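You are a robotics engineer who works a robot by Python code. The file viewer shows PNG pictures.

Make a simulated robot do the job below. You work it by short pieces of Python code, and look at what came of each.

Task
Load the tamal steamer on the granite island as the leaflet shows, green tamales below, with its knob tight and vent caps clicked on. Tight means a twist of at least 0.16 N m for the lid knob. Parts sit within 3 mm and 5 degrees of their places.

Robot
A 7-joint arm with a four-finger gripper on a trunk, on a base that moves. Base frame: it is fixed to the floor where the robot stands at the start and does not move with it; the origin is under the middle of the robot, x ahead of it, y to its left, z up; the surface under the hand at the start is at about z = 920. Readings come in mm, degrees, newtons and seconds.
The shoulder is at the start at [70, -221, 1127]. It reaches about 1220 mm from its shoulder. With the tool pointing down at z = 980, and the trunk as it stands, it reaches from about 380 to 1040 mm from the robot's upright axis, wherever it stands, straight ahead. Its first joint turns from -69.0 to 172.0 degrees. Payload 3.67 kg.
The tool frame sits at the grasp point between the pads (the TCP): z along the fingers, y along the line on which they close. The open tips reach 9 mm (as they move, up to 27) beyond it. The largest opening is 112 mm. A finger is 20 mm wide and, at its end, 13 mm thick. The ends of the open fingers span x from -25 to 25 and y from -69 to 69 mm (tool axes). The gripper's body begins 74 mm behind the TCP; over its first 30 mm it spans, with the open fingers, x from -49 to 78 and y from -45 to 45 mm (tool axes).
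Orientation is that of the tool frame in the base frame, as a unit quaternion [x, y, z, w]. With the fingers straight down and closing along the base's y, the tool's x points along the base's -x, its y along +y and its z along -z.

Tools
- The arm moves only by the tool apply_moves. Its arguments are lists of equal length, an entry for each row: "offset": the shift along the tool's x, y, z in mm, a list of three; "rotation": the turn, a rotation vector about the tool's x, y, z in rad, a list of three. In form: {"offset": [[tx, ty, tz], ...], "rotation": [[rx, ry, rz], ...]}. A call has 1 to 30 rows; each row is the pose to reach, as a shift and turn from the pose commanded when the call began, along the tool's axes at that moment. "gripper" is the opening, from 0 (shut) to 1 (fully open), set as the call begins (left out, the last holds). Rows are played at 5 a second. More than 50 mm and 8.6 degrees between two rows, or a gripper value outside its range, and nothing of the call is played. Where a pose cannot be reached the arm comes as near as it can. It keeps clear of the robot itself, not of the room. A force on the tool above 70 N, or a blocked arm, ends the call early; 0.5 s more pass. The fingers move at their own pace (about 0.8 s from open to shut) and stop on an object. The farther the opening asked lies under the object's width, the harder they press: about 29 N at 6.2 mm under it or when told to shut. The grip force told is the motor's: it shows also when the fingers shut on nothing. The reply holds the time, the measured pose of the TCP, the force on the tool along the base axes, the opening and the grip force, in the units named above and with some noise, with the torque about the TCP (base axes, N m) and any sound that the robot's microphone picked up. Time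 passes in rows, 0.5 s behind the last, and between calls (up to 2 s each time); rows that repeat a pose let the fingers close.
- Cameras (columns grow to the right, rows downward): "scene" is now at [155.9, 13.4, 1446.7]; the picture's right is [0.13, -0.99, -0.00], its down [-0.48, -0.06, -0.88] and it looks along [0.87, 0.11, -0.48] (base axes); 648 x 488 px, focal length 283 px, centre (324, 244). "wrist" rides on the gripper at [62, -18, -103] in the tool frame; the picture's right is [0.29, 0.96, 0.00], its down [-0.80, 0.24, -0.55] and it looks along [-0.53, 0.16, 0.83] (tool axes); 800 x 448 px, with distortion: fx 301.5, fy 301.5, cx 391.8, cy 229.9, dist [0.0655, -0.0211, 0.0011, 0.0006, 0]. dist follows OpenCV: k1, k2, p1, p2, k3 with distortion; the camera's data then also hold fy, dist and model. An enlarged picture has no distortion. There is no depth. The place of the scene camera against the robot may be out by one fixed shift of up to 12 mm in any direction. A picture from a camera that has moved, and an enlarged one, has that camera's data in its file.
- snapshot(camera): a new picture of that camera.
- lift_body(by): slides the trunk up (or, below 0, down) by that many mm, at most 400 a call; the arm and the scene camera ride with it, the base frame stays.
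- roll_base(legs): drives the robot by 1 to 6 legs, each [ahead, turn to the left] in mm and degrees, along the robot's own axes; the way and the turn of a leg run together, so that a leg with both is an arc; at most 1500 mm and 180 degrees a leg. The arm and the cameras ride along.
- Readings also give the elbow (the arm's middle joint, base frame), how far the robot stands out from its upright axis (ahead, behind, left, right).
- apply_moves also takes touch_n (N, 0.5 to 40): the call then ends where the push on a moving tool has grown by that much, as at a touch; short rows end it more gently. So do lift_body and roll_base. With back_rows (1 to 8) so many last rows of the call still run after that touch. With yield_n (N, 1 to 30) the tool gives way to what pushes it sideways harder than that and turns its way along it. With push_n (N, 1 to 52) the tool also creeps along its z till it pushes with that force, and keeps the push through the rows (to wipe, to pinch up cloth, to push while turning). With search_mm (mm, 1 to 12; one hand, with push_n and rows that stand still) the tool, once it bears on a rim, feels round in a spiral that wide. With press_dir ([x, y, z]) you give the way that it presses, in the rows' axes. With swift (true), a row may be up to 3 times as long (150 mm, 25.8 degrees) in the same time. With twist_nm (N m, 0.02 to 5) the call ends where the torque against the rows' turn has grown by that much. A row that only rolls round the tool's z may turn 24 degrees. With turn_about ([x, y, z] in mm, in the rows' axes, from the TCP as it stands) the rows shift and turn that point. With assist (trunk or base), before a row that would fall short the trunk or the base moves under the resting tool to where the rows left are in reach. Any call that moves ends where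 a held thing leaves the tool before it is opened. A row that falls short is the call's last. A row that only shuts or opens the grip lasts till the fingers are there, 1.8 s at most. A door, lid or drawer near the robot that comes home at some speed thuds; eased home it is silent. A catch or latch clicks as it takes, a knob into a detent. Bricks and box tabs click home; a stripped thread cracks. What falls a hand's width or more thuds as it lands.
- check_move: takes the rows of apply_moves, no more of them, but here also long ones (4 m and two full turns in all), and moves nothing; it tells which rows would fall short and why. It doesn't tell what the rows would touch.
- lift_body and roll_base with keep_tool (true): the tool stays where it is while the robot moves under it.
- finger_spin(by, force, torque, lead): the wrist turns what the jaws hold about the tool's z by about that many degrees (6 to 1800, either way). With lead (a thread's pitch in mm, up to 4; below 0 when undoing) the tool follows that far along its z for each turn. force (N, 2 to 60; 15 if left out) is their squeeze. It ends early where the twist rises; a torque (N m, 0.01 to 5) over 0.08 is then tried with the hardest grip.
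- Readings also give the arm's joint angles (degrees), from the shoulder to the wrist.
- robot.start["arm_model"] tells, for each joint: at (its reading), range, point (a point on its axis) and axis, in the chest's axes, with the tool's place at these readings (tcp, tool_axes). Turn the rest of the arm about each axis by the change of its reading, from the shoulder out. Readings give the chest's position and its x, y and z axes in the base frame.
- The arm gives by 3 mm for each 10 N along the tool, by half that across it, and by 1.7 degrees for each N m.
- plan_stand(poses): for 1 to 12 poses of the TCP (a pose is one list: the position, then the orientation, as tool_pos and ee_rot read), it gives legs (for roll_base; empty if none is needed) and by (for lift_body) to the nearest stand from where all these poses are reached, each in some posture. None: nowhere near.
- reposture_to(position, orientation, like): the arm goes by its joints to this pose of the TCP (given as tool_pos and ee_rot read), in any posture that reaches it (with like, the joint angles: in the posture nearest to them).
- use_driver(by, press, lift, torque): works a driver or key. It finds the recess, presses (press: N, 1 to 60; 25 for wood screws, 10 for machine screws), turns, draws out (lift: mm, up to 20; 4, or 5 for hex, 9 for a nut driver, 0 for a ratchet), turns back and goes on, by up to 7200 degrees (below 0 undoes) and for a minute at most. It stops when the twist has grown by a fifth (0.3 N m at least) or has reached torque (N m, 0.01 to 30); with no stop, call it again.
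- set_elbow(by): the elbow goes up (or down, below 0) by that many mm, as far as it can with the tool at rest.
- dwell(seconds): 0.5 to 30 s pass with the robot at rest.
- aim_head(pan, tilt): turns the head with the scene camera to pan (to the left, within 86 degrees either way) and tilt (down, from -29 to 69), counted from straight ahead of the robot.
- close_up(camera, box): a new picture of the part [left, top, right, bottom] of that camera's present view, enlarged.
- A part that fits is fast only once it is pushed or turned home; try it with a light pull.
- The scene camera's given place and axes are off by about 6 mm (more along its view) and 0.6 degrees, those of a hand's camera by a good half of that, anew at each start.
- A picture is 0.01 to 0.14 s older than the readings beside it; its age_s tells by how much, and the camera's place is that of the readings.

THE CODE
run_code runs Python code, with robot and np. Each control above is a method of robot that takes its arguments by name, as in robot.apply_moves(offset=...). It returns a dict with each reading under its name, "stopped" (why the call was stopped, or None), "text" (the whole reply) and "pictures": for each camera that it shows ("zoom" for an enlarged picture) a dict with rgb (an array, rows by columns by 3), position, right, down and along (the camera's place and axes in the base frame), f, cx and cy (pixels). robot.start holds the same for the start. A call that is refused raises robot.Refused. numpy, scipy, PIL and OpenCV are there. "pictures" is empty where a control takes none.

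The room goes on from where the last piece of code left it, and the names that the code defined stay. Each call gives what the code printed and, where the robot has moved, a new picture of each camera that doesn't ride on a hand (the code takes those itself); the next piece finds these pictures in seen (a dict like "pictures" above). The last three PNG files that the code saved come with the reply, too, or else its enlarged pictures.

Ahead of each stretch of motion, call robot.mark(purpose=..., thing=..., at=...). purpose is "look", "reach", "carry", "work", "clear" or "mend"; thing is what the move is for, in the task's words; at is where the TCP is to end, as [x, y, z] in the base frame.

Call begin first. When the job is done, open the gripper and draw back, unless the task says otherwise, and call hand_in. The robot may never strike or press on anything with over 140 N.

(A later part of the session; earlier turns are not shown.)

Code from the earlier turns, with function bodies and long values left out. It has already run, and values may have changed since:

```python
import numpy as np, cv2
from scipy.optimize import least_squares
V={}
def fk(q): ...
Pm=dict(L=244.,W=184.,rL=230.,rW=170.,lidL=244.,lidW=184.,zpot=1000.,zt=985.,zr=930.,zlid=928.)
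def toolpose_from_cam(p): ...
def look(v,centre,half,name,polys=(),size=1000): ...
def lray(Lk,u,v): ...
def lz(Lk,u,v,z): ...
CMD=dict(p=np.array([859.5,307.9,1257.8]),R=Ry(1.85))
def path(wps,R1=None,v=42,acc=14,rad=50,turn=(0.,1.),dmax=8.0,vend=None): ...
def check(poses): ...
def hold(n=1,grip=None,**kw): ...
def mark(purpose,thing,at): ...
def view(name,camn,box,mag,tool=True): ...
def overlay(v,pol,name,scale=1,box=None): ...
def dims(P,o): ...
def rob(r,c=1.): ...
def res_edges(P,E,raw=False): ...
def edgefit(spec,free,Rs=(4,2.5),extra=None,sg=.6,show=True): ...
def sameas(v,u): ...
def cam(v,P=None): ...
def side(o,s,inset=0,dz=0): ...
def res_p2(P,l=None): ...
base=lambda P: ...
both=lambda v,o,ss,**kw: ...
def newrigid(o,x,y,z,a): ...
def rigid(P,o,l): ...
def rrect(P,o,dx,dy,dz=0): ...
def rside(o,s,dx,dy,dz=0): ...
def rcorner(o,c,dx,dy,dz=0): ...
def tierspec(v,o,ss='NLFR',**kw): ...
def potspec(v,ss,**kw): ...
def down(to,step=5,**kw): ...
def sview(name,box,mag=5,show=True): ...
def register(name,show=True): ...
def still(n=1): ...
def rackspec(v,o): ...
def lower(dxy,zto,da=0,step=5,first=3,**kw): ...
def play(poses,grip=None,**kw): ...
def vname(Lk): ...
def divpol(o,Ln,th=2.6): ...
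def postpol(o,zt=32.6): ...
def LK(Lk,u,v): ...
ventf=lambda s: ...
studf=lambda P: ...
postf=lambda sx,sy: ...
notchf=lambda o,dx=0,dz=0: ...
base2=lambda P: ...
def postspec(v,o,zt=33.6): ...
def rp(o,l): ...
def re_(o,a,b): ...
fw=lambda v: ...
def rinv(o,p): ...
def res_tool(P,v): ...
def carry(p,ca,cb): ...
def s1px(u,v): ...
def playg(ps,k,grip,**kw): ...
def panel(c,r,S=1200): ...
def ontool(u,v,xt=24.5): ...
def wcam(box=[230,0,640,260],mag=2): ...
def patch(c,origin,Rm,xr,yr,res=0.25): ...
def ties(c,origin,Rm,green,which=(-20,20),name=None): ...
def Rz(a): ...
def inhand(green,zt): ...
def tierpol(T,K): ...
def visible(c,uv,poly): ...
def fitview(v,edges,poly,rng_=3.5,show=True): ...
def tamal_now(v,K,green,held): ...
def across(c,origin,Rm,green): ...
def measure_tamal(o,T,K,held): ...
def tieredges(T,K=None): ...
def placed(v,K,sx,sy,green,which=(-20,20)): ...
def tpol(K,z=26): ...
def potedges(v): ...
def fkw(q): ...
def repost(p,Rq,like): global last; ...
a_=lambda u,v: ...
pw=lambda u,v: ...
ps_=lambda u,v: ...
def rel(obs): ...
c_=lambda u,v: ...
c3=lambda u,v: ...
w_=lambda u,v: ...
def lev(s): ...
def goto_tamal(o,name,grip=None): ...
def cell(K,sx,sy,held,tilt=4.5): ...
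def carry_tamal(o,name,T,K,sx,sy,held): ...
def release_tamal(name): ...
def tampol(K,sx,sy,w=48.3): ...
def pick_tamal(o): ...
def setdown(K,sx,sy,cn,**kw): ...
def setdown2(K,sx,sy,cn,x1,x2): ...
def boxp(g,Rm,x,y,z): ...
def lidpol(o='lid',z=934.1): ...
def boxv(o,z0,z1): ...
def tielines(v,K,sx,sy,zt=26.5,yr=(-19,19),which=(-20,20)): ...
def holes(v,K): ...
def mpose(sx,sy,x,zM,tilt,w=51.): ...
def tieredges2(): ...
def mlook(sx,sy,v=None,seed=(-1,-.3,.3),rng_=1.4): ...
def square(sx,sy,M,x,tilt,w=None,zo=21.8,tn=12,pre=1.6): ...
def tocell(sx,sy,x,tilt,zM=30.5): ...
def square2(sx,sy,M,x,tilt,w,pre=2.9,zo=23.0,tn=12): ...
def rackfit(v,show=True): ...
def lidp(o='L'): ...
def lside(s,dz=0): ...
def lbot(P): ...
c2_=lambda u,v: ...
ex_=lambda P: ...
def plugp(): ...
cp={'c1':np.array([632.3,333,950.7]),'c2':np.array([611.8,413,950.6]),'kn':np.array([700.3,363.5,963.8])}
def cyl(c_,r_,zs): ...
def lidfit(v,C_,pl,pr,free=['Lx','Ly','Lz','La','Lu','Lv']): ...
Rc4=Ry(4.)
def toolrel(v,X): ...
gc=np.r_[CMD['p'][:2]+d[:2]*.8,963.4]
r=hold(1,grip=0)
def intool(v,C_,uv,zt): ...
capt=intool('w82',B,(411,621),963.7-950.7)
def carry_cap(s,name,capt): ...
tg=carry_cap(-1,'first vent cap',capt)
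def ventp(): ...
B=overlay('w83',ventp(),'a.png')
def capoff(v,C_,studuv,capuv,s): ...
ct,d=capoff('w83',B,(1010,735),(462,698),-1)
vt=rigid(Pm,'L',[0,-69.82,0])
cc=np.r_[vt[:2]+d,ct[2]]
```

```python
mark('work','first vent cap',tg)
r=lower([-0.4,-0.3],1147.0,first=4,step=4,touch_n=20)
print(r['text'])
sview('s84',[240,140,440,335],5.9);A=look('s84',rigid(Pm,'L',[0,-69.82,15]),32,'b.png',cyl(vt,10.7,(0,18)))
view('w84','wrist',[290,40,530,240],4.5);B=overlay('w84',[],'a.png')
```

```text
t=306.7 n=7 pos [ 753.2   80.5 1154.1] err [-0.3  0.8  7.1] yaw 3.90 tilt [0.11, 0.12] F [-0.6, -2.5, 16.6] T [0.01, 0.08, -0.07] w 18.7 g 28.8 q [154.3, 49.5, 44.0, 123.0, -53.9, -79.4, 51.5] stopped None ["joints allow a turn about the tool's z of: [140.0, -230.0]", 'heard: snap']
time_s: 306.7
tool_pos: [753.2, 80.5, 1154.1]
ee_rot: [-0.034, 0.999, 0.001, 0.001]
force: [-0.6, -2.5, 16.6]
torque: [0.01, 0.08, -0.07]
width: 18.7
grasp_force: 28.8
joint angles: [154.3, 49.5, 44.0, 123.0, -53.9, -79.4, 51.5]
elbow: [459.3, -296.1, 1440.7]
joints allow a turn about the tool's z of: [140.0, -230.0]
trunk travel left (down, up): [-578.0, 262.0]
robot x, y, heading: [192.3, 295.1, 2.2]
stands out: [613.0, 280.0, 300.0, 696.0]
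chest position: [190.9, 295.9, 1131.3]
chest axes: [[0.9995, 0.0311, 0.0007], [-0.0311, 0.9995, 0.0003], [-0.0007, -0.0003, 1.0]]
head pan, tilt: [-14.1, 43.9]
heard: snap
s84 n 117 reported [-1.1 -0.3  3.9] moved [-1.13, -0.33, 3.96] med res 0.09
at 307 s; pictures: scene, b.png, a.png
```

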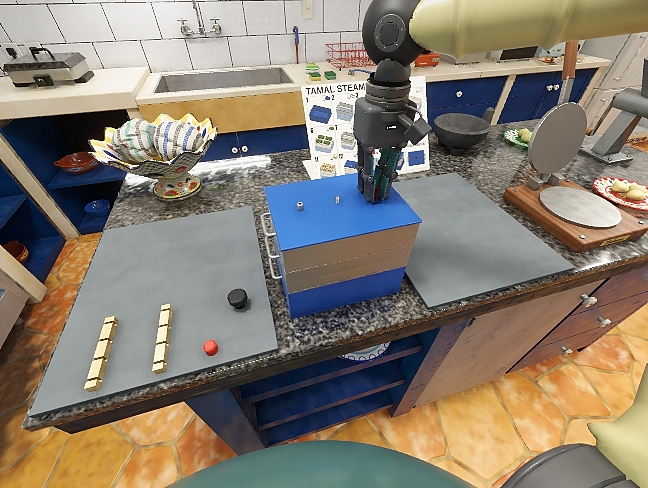

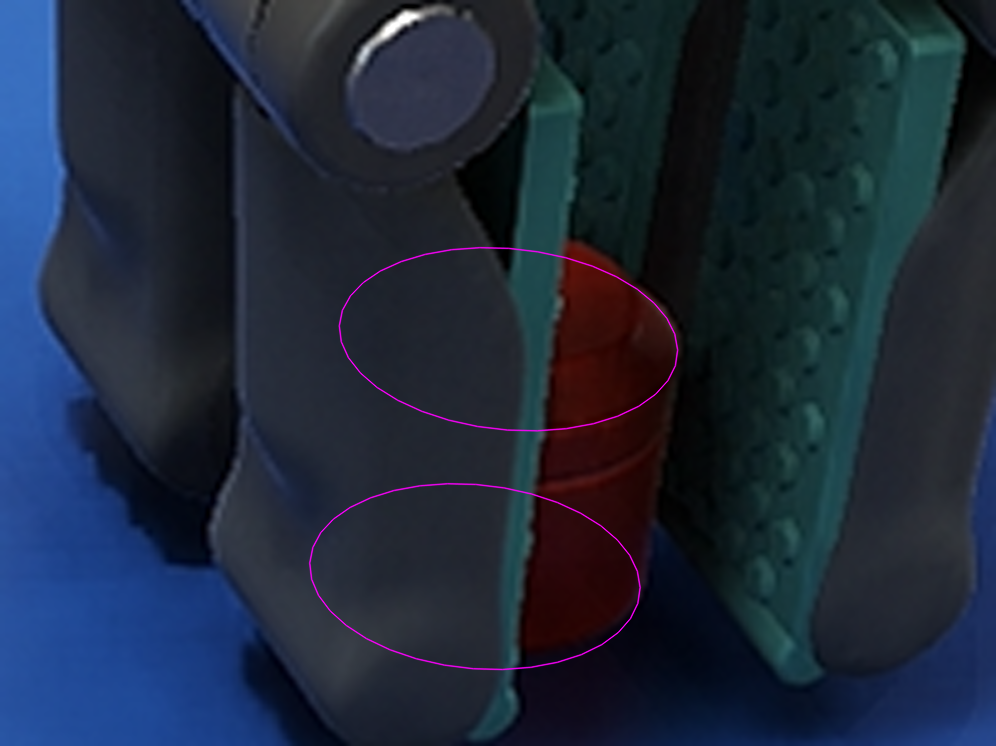

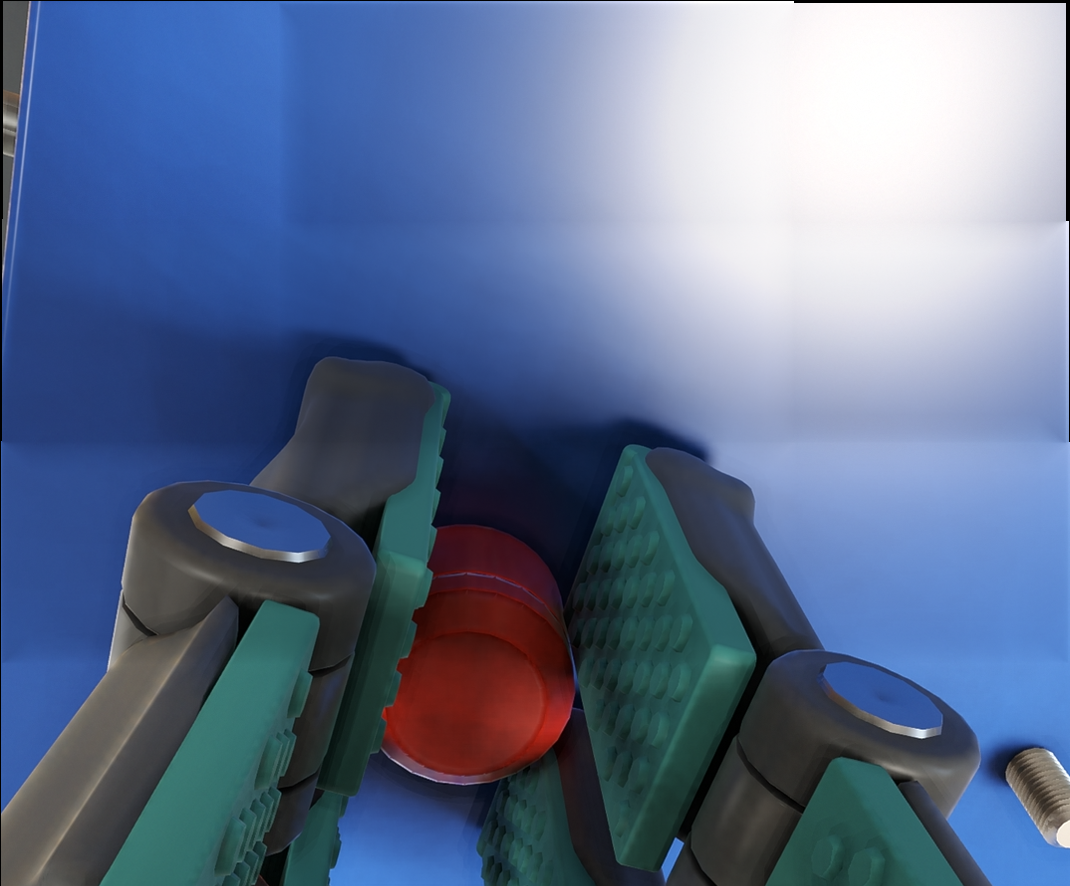

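```python
mark('clear','first vent cap',[753.4,80,1190])
r=play([(np.r_[CMD['p'][:2]+[0,0.3],1154.0],CMD['R'])])
p0=CMD['p'].copy();gc=np.r_[cp['c2'][:2],963.2];mark('reach','second vent cap',gc)
ps=[(p0,CMD['R'])]+path([np.r_[p0[:2],1190],[645,335,1190],gc+[0,0,110],gc],Rc4,v=44,acc=13,vend=7,rad=[18,60,50,0])
t=check(ps);assert t.startswith('every'),t
r=play(ps,grip=36);print(r['elbow']);assert not r['stopped']
view('w85','wrist',[290,40,530,240],4);B=overlay('w85',cyl(cp['c2'],8.2,(0,)),'a.png')
sview('s85',[240,140,440,335],5.9);A=look('s85',rigid(Pm,'L',[0,-50,15]),70,'b.png',ventp())
```

```text
t=307.2 n=1 pos [ 752.9   80.4 1154.3] err [-0.6  0.4  0.3] yaw 4.01 tilt [-0.13, 0.34] F [-0.3, -1.6, -1.2] T [0.08, 0.05, 0.05] w 18.7 g 28.6 q [154.4, 49.5, 43.9, 123.0, -53.5, -79.4, 51.4] stopped None ["joints allow a turn about the tool's z of: [130.0, -230.0]"]
t=311.6 n=19 pos [611.2 411.7 963.7] err [-0.2 -0.1  0.5] yaw 4.01 tilt [-0.12, 0.11] F [0.8, -0.3, -0.3] T [-0.04, 0.05, 0.01] w 35.6 g 0.1 q [145.1, 2.6, 52.5, 131.1, -49.4, -38.7, 86.3] stopped None ["joints allow a turn about the tool's z of: [120.0, -280.0]"]
[584.6, 92.5, 1546.0]
s85 n 134 reported [ 0.2 -0.1  3. ] moved [0.14, 0.17, 3.04] med res 0.11
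at 312 s; pictures: scene, a.png, b.png
```

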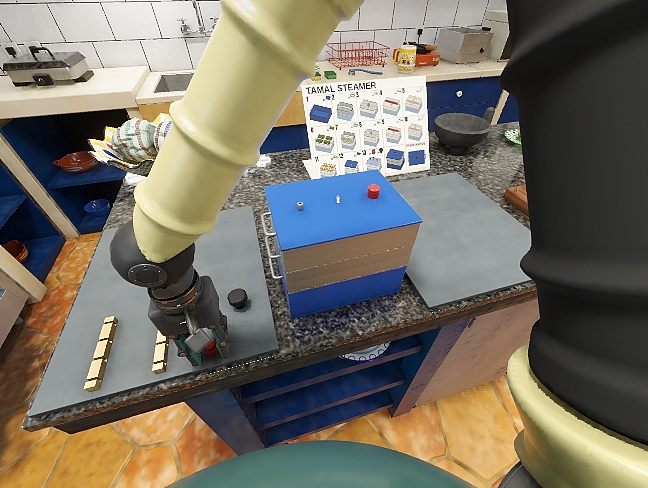

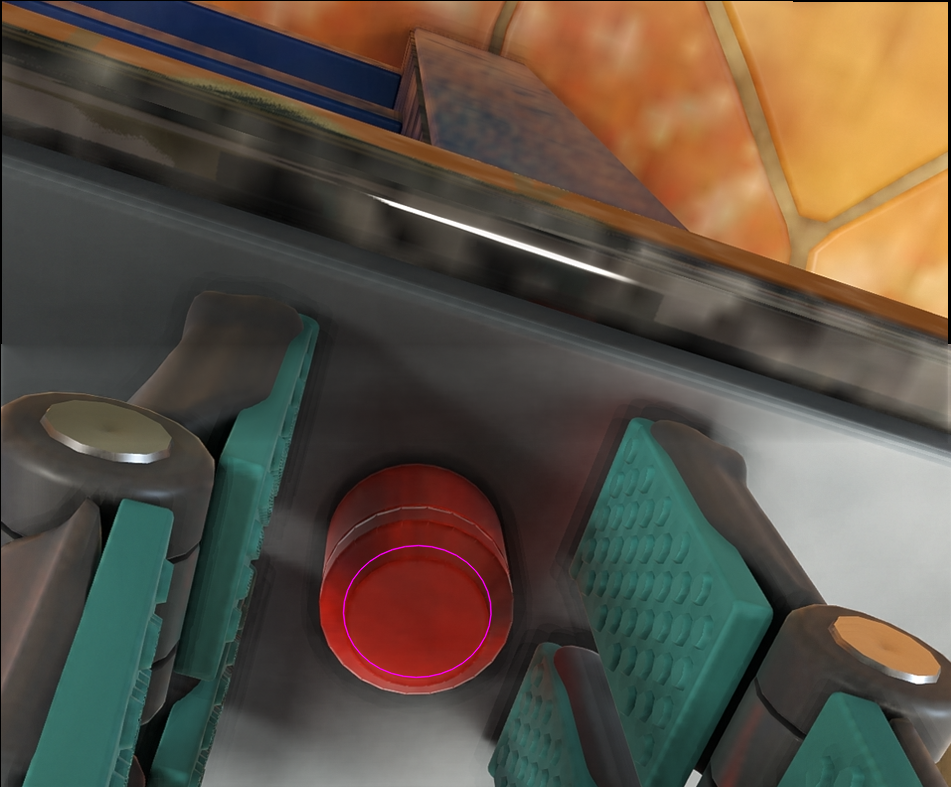

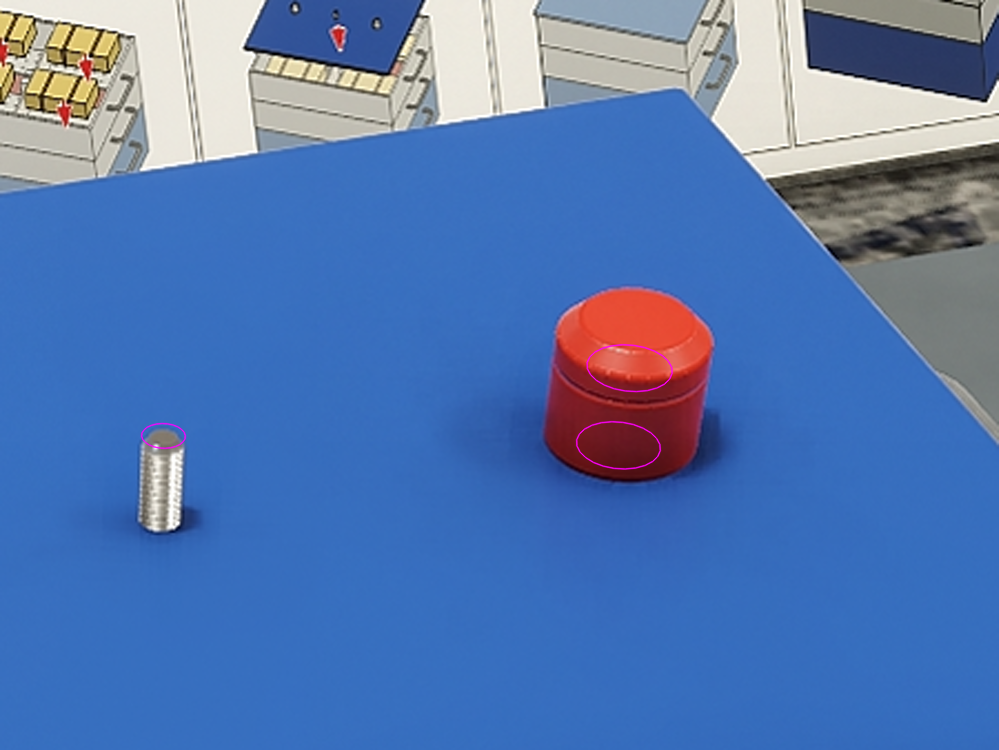

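```python
r=hold(1,grip=0);assert 17<r['width']<21
tg=carry_cap(1,'second vent cap',np.array([0.6,-0.3,13.]))
view('w86','wrist',[230,40,530,240],4.5);B=overlay('w86',ventp(),'a.png')
vt=rigid(Pm,'L',[0,69.82,0])
sview('s86',[240,140,440,335],5.9);A=look('s86',rigid(Pm,'L',[0,69.82,20]),32,'b.png',cyl(vt,6,(0,10))+cyl(vt,10.7,(20,37.8)))
```

```text
t=312.4 n=1 pos [611.1 411.6 963.5] err [-0.3 -0.2  0.3] yaw 4.01 tilt [-0.12, 0.11] F [-0.4, -0.3, -0.3] T [-0.01, 0.01, 0.0] w 18.8 g 29.1 q [145.1, 2.6, 52.4, 131.2, -49.4, -38.7, 86.3] stopped None ['mean force: [-0.05, 0.26, -0.1]', "joints allow a turn about the tool's z of: [120.0, -280.0]"]
t=316.1 n=16 pos [ 743.   218.5 1173.7] err [-0.2 -0.7  0. ] yaw 4.01 tilt [-0.12, 0.23] F [-0.1, -0.4, 0.3] T [0.03, -0.01, 0.01] w 18.8 g 29.0 q [150.5, 35.2, 52.4, 120.5, -46.4, -73.8, 60.1] stopped None ["joints allow a turn about the tool's z of: [140.0, -250.0]"]
[513.1, -192.6, 1506.2]
s86 n 117 reported [ 0.2 -0.6  4. ] moved [0.24, -0.05, 4.1] med res 0.10
at 316 s; pictures: scene, a.png, b.png
```

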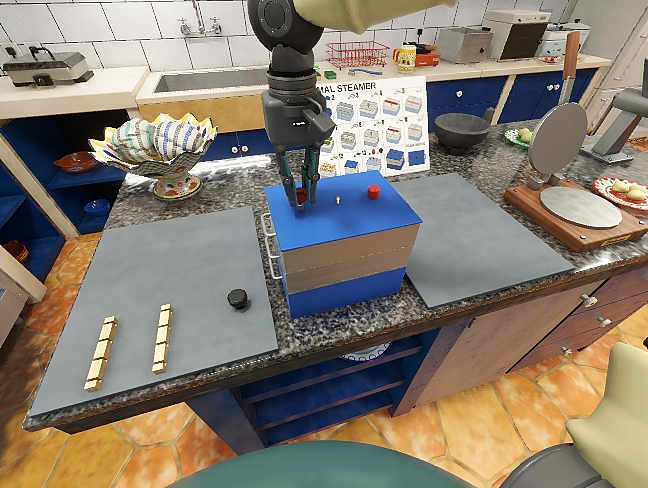

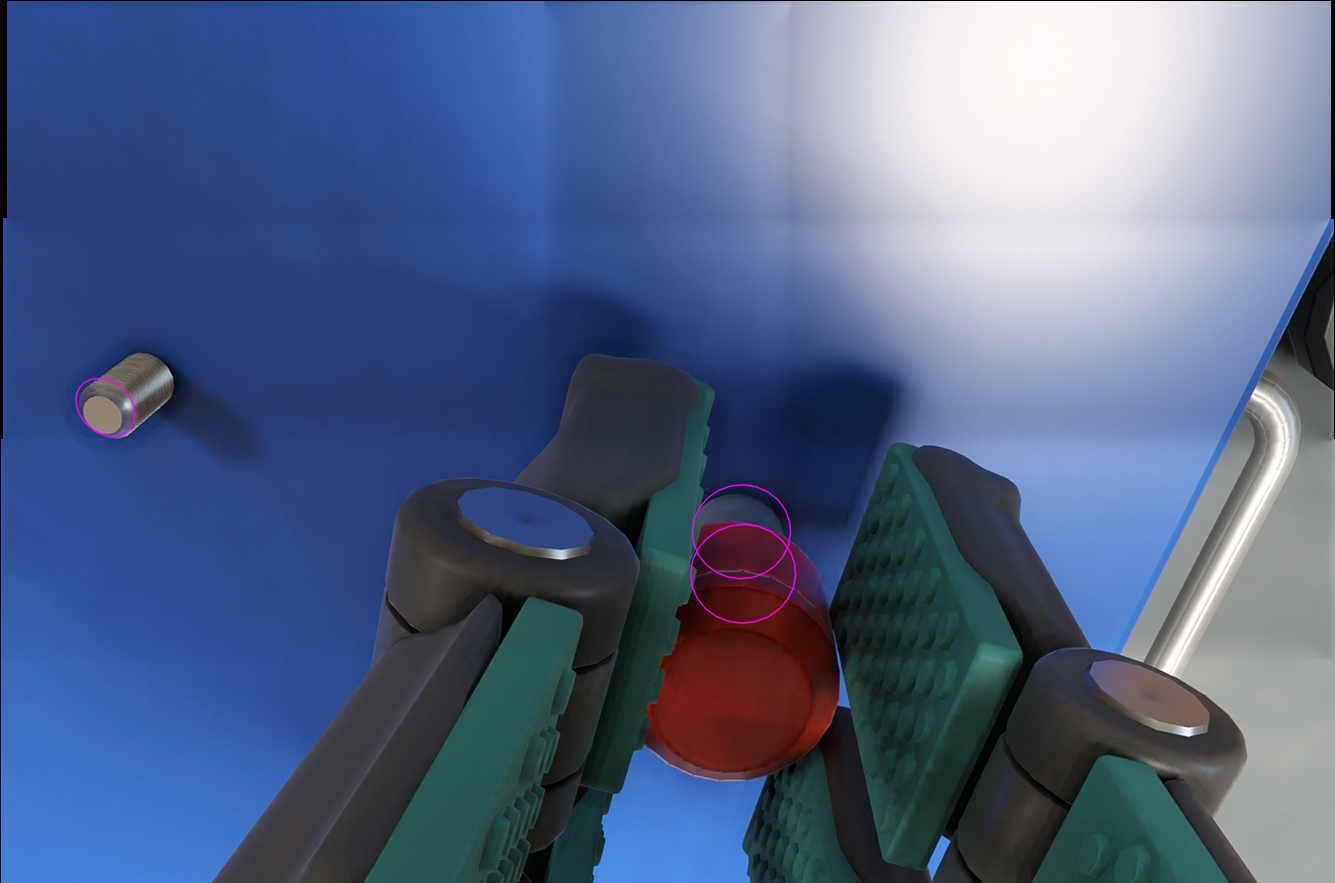

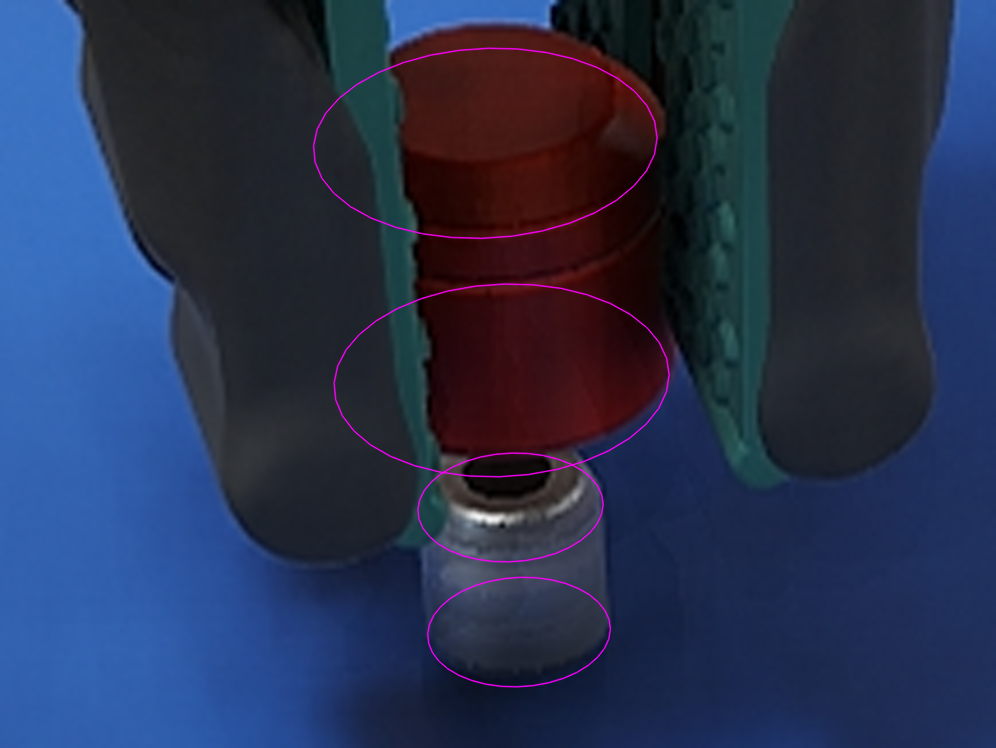

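```python
ct,d=capoff('w86',B,(102,414),(731,695),1);print('cap minus vent',d)
assert np.abs(d).max()<1.6
mark('work','second vent cap',tg)
r=lower([-d[0]*.8,(-d[1]+0.35)/2],1147.5,first=4,step=4,touch_n=20)
sview('s87',[240,140,440,335],5.9);A=look('s87',rigid(Pm,'L',[0,69.82,15]),32,'b.png',cyl(vt,10.7,(0,18)))
```

```text
tool(cam) [ 745.1  217.8 1173.4] stud seen [ 748.8  149.  1135.3] model [ 748.   149.2 1135.3]
cap minus vent [ 0.8 -0.9]
t=317.7 n=7 pos [ 742.1  218.9 1152.2] err [-0.5 -0.9  4.7] yaw 4.01 tilt [-0.0, 0.11] F [0.6, -3.5, 16.7] T [-0.1, 0.0, 0.0] w 18.8 g 28.7 q [149.5, 34.9, 51.7, 121.8, -47.8, -71.8, 61.1] stopped None ["joints allow a turn about the tool's z of: [140.0, -250.0]", 'heard: snap']
s87 n 119 reported [-0.9 -0.6  3.8] moved [-0.83, -0.35, 3.95] med res 0.10
at 318 s; pictures: scene, b.png
```

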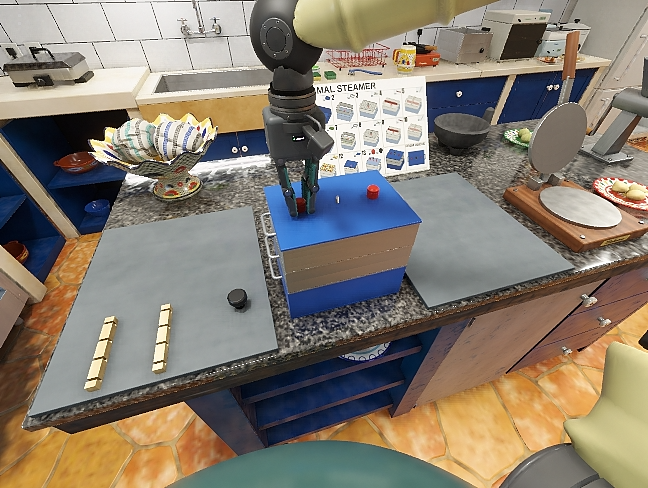

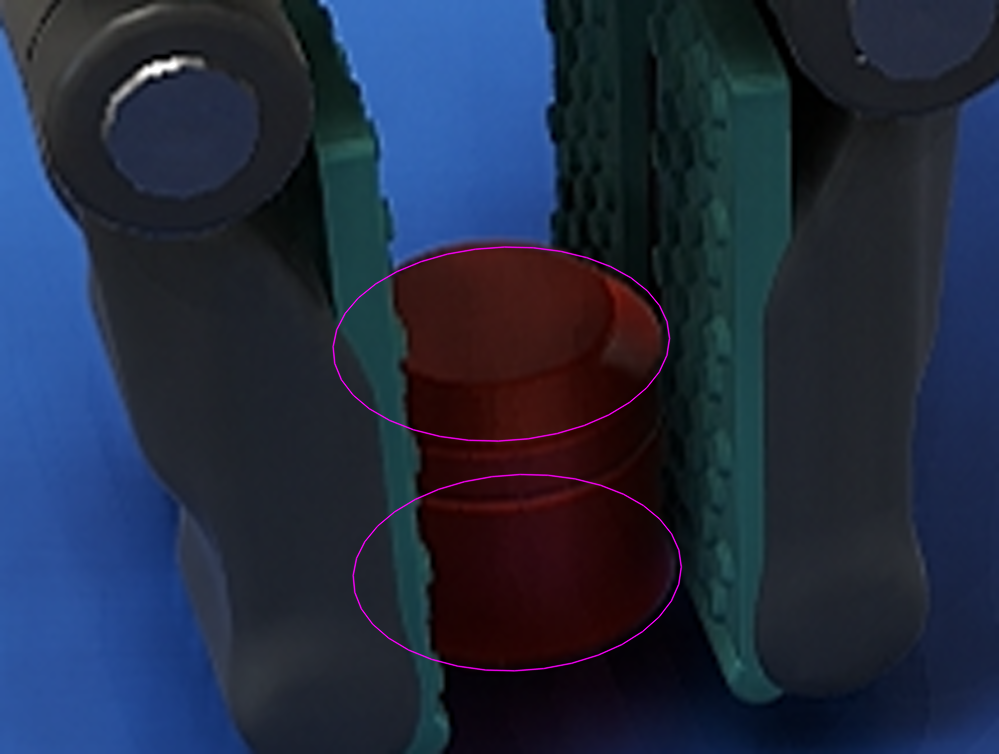

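```python
mark('clear','second vent cap',[742.6,219,1190])
r=play([(np.r_[CMD['p'][:2]+[0,-0.4],1153.0],CMD['R'])])
p0=CMD['p'].copy();gk=np.r_[cp['kn'][:2],973.6];mark('reach','lid knob',gk)
ps=[(p0,CMD['R'])]+path([np.r_[p0[:2],1190],np.r_[gk[:2],1190],gk],Rc4,v=44,acc=13,vend=7,rad=[18,45,0])
t=check(ps);assert t.startswith('every'),t
print(np.round([p for p,_ in ps]).tolist())
r=play(ps,grip=54);print(r['elbow']);assert not r['stopped']
view('w88','wrist',[270,40,550,240],4);B=overlay('w88',cyl(cp['kn'],15.6,(0,)),'a.png')
sview('s88',[240,140,440,335],5.9);A=look('s88',rigid(Pm,'L',[0,0,0]),160,'b.png',lidp(),size=1500)
```

```text
t=318.4 n=1 pos [ 742.5  218.7 1152.4] err [-0.1 -0.7 -0.6] yaw 4.01 tilt [-0.12, 0.11] F [-1.6, -1.5, 0.5] T [0.0, 0.0, 0.05] w 18.8 g 28.4 q [149.6, 34.9, 51.6, 121.8, -47.7, -71.8, 60.9] stopped None ["joints allow a turn about the tool's z of: [140.0, -250.0]"]
[[743.0, 219.0, 1153.0], [743.0, 219.0, 1159.0], [742.0, 220.0, 1177.0], [736.0, 242.0, 1190.0], [724.0, 281.0, 1190.0], [712.0, 321.0, 1190.0], [702.0, 356.0, 1172.0], [700.0, 362.0, 1131.0], [700.0, 362.0, 1090.0], [700.0, 362.0, 1054.0], [700.0, 362.0, 1025.0], [700.0, 362.0, 1003.0], [700.0, 362.0, 986.0], [700.0, 362.0, 977.0], [700.0, 362.0, 974.0]]
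t=321.9 n=15 pos [701.9 362.2 974. ] err [1.4 0.2 0.4] yaw 4.01 tilt [-0.12, 0.11] F [0.4, 0.0, 0.4] T [0.02, 0.0, -0.01] w 54.2 g 0.1 q [139.3, 12.7, 49.3, 125.9, -54.8, -47.4, 78.7] stopped None ["joints allow a turn about the tool's z of: [150.0, -260.0]"]
[620.7, 0.6, 1506.1]
s88 n 111 reported [ 0.4 -0.3  3.3] moved [0.37, -0.21, 3.48] med res 0.10
at 322 s; pictures: scene, a.png, b.png
```

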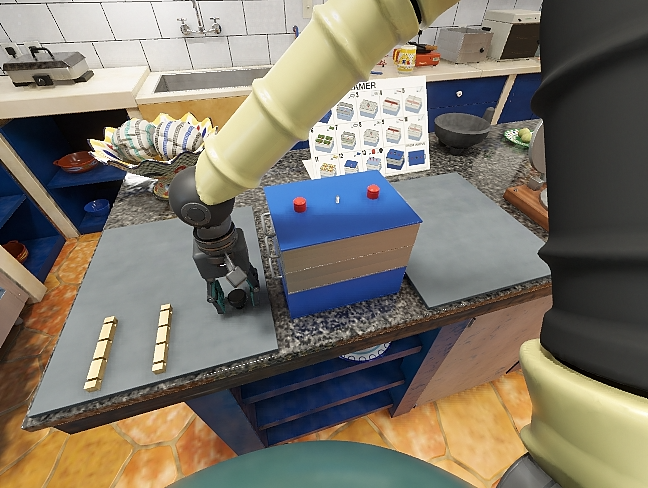

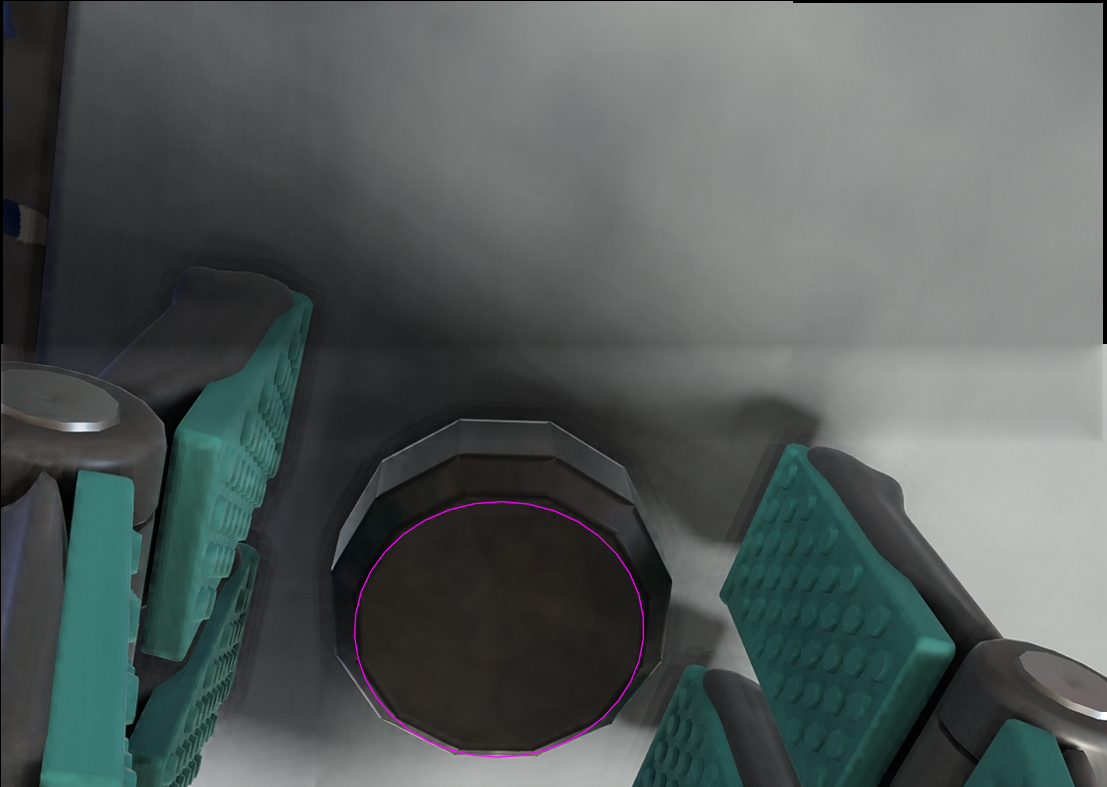

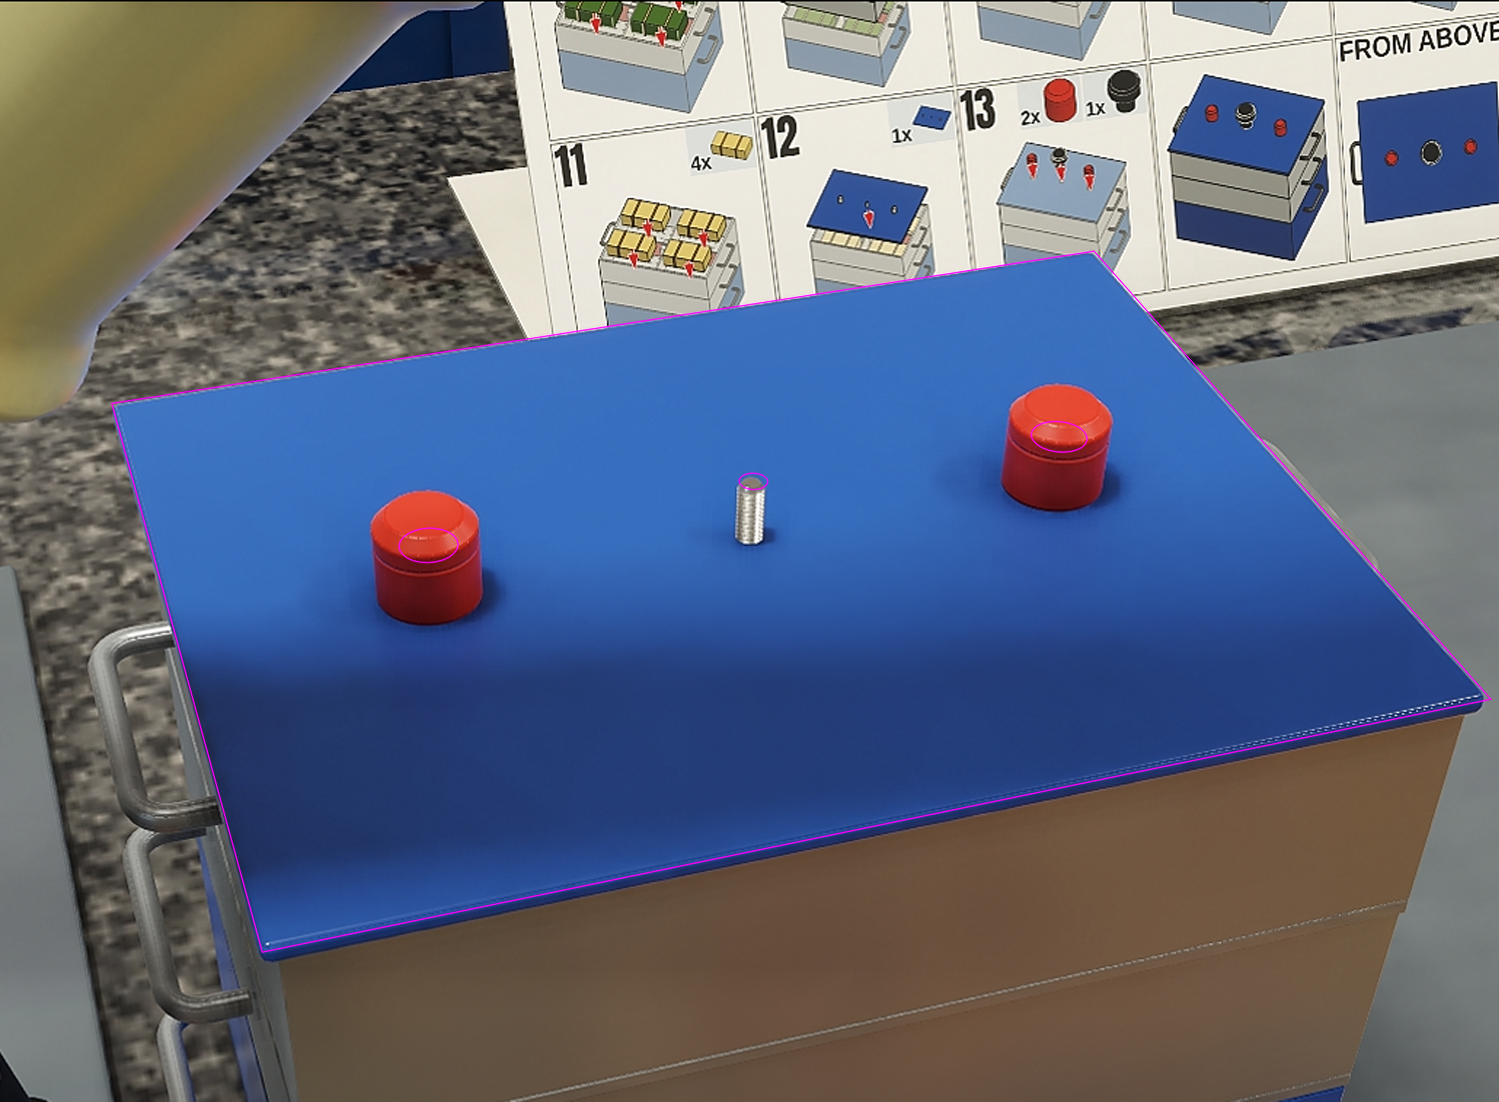

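```python
def knobtop(v,C_,zt,pts):
    q=np.array([intool(v,C_,uv,zt) for uv in pts])[:,:2];s=least_squares(lambda x:np.linalg.norm(q-x[:2],axis=1)-x[2],[0,0,16]);return s.x,np.round(s.fun,2)
# outer vertices of the head's upper edge
vs=[(460,455),(551,457),(634,503),(671,582),(663,661),(610,724),(381,717),(336,655),(332,571),(376,498)]
for zt in(12,13,14): print(zt,knobtop('w88',B,zt,vs))
print(toolpose_from_cam(V['w88'])[0],intool('w88',B,(500,623),10.2))
```

```text
12 (array([ 1.8,  0.6, 18.9]), array([-0. , -0.1,  0.1, -0.2,  0.1, -0. , -0.1,  0. ,  0. ,  0. ]))
13 (array([ 1.3,  0.7, 19.1]), array([-0. , -0.1,  0.1, -0.2,  0.1, -0. , -0.1,  0. ,  0. ,  0. ]))
14 (array([ 0.8,  0.9, 19.2]), array([-0. , -0.1,  0.1, -0.2,  0.1, -0. , -0.1,  0. ,  0. ,  0. ]))
[701.2 361.4 973.2] [ 2.   0.4 10.2]
at 322 s; pictures: none, as the robot has not moved
```

```python
r=play([(CMD['p']+[-1.2,0.7,0],CMD['R'])],grip=44,quiet=True)
r=hold(1,grip=0)
view('w89','wrist',[270,40,550,240],4);B=overlay('w89',[],'a.png')
```

```text
t=323.8 n=1 pos [699.  363.7 974.9] err [-0.3  1.   1.3] yaw 4.01 tilt [-0.12, 0.23] F [0.5, 0.4, -0.2] T [0.01, -0.02, 0.0] w 36.0 g 28.6 q [139.4, 12.7, 49.3, 125.9, -54.6, -47.3, 78.7] stopped None ['mean force: [-0.03, -0.03, 0.73]', "joints allow a turn about the tool's z of: [150.0, -260.0]"]
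at 324 s; pictures: scene, a.png
```

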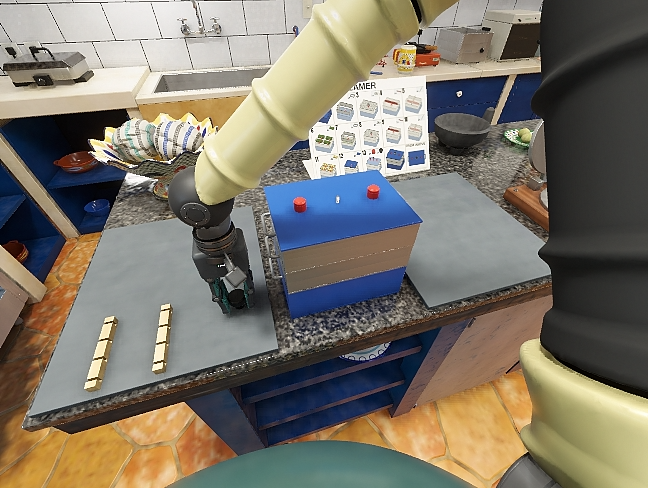

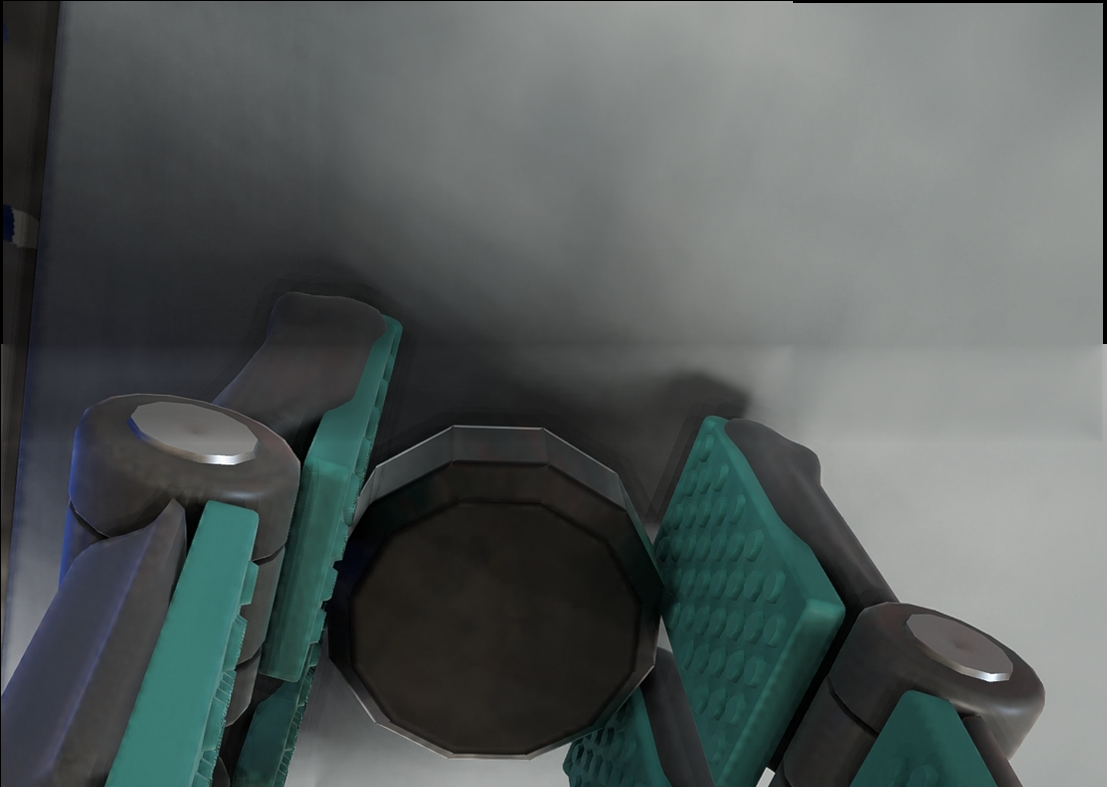

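```python
vs=[(453,461),(545,463),(624,510),(655,666),(604,728),(376,722),(330,659),(372,503)]
kt,_=knobtop('w89',B,12.8,vs);print('knob in tool',kt)
st=rigid(Pm,'L',[0,0,0]);tg=st+[0,0,43.5]-Rc4.apply([kt[0]-.3,kt[1],0]);mark('carry','lid knob',tg);hv=tg+[0,0,21];p0=CMD['p'].copy()
ps=path([np.r_[p0[:2],1212],np.r_[hv[:2],1212],hv],Rc4,v=44,acc=12,vend=7,rad=[40,22,0]);t=check(ps);assert t.startswith('every'),t
print(np.round([p for p,_ in ps]).tolist())
r=play(ps);assert not r['stopped']
view('w90','wrist',[190,20,600,260],3.5);B=overlay('w90',cyl(rigid(Pm,'L',[0,69.82,20.5]),7.8,(0,))+cyl(rigid(Pm,'L',[0,-69.82,20.5]),7.8,(0,))+cyl(st,3,(0,15)),'a.png')
sview('s90',[240,140,440,335],5.9);A=look('s90',st+[0,0,28],40,'b.png',cyl(st,3,(0,15))+cyl(st,10,(21,)),size=1100)
```

```text
knob in tool [ 0.6  0.2 19. ]
[[699.0, 363.0, 979.0], [699.0, 363.0, 996.0], [699.0, 363.0, 1024.0], [699.0, 363.0, 1063.0], [699.0, 363.0, 1106.0], [699.0, 363.0, 1148.0], [700.0, 360.0, 1190.0], [707.0, 327.0, 1212.0], [717.0, 286.0, 1212.0], [726.0, 245.0, 1212.0], [734.0, 210.0, 1212.0], [741.0, 182.0, 1212.0], [746.0, 160.0, 1210.0], [748.0, 150.0, 1198.0], [748.0, 149.0, 1188.0], [748.0, 149.0, 1185.0]]
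t=327.4 n=16 pos [ 748.3  148.2 1185.2] err [ 0.  -0.8  0.4] yaw 4.01 tilt [-0.12, 0.23] F [-0.2, -0.6, 0.2] T [0.01, 0.01, -0.02] w 36.0 g 28.4 q [152.5, 42.7, 50.1, 120.8, -48.8, -78.9, 55.7] stopped None ["joints allow a turn about the tool's z of: [130.0, -240.0]"]
s90 n 123 reported [ 0.2 -0.6  2.9] moved [-0.01, -0.44, 2.95] med res 0.09
at 327 s; pictures: scene, a.png, b.png
```

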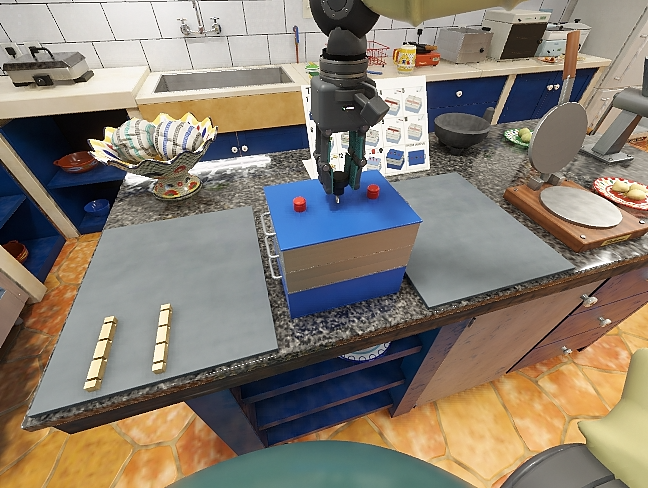

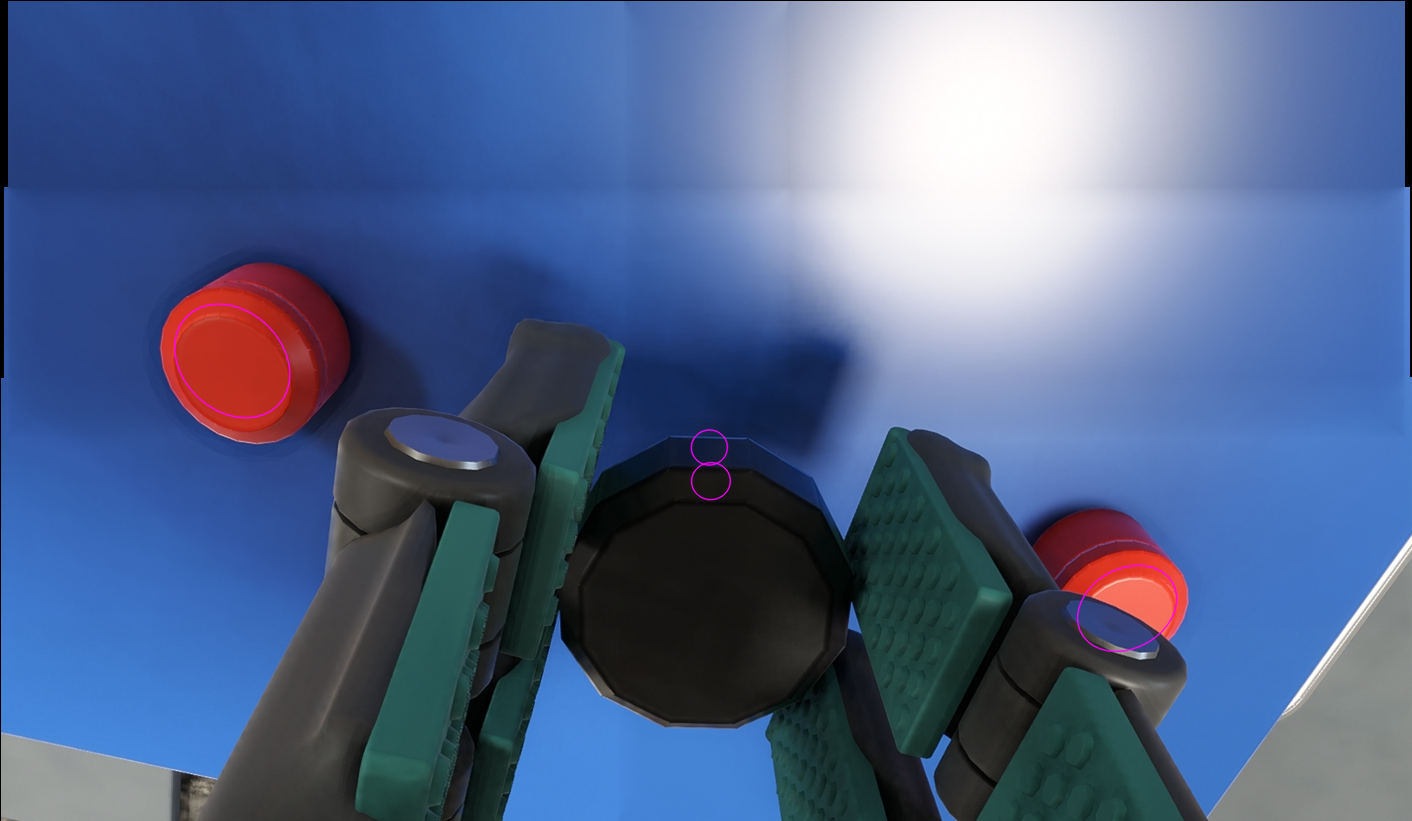

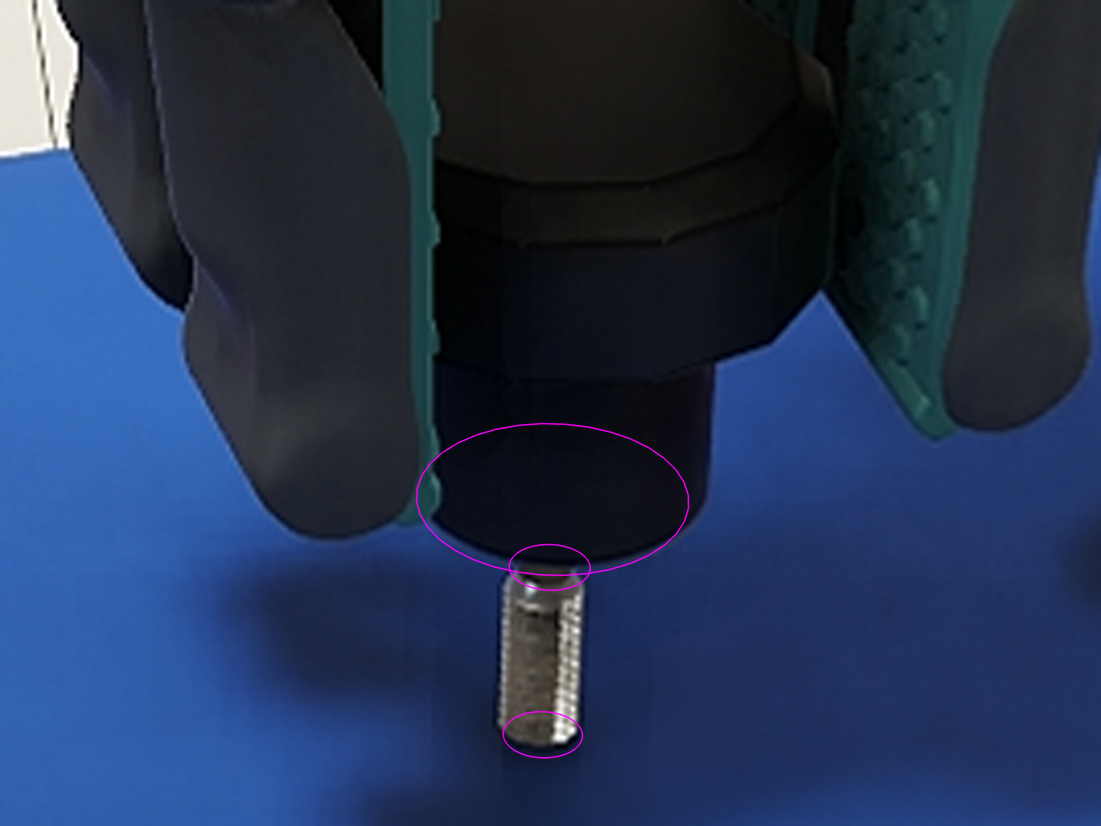

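```python
a,b=toolpose_from_cam(V['w90']);kb=a+b@[kt[0],kt[1],43.5]
cr=lz(B,231,369,Pm['Lz']+20.5);s_=cr+Rz(Pm['La'])@[0,69.82,0]
arc=np.array([lz(B,*uv,Pm['Lz']+20.5) for uv in((1090,592),(1110,581),(1135,577),(1160,585),(1173,603),(1168,625),(1160,637))])[:,:2]
cl=least_squares(lambda x:np.linalg.norm(arc-x,axis=1)-7.7,rigid(Pm,'L',[0,69.82,0])[:2]).x
print('tool',a,'knob bottom',kb,'stud from right cap',s_,'from both',(cl+cr[:2])/2,'span',np.linalg.norm(cl-cr[:2]))
d=kb[:2]-(cl+cr[:2])/2;print('knob minus stud',d)
kc=np.r_[st[:2]+d,kb[2]]
def gon(c_,r_,z,a0): return np.array([[c_[0]+r_*np.cos(np.radians(a0+30*i)),c_[1]+r_*np.sin(np.radians(a0+30*i)),c_[2]+z] for i in range(13)])
A=look('s90',st+[0,0,28],40,'b.png',cyl(st,3,(0,15))+cyl(kc,10.3,(0,))+[gon(kc,19,20.5,4),gon(kc,19,30.7,4)],size=1100)
```

```text
tool [ 751.   148.5 1185.7] knob bottom [ 750.3  148.9 1142.2] stud from right cap [ 748.9  149.2 1140.8] from both [749.4 149.4] span 140.10151623889868
knob minus stud [ 0.9 -0.6]
at 327 s; pictures: b.png
```

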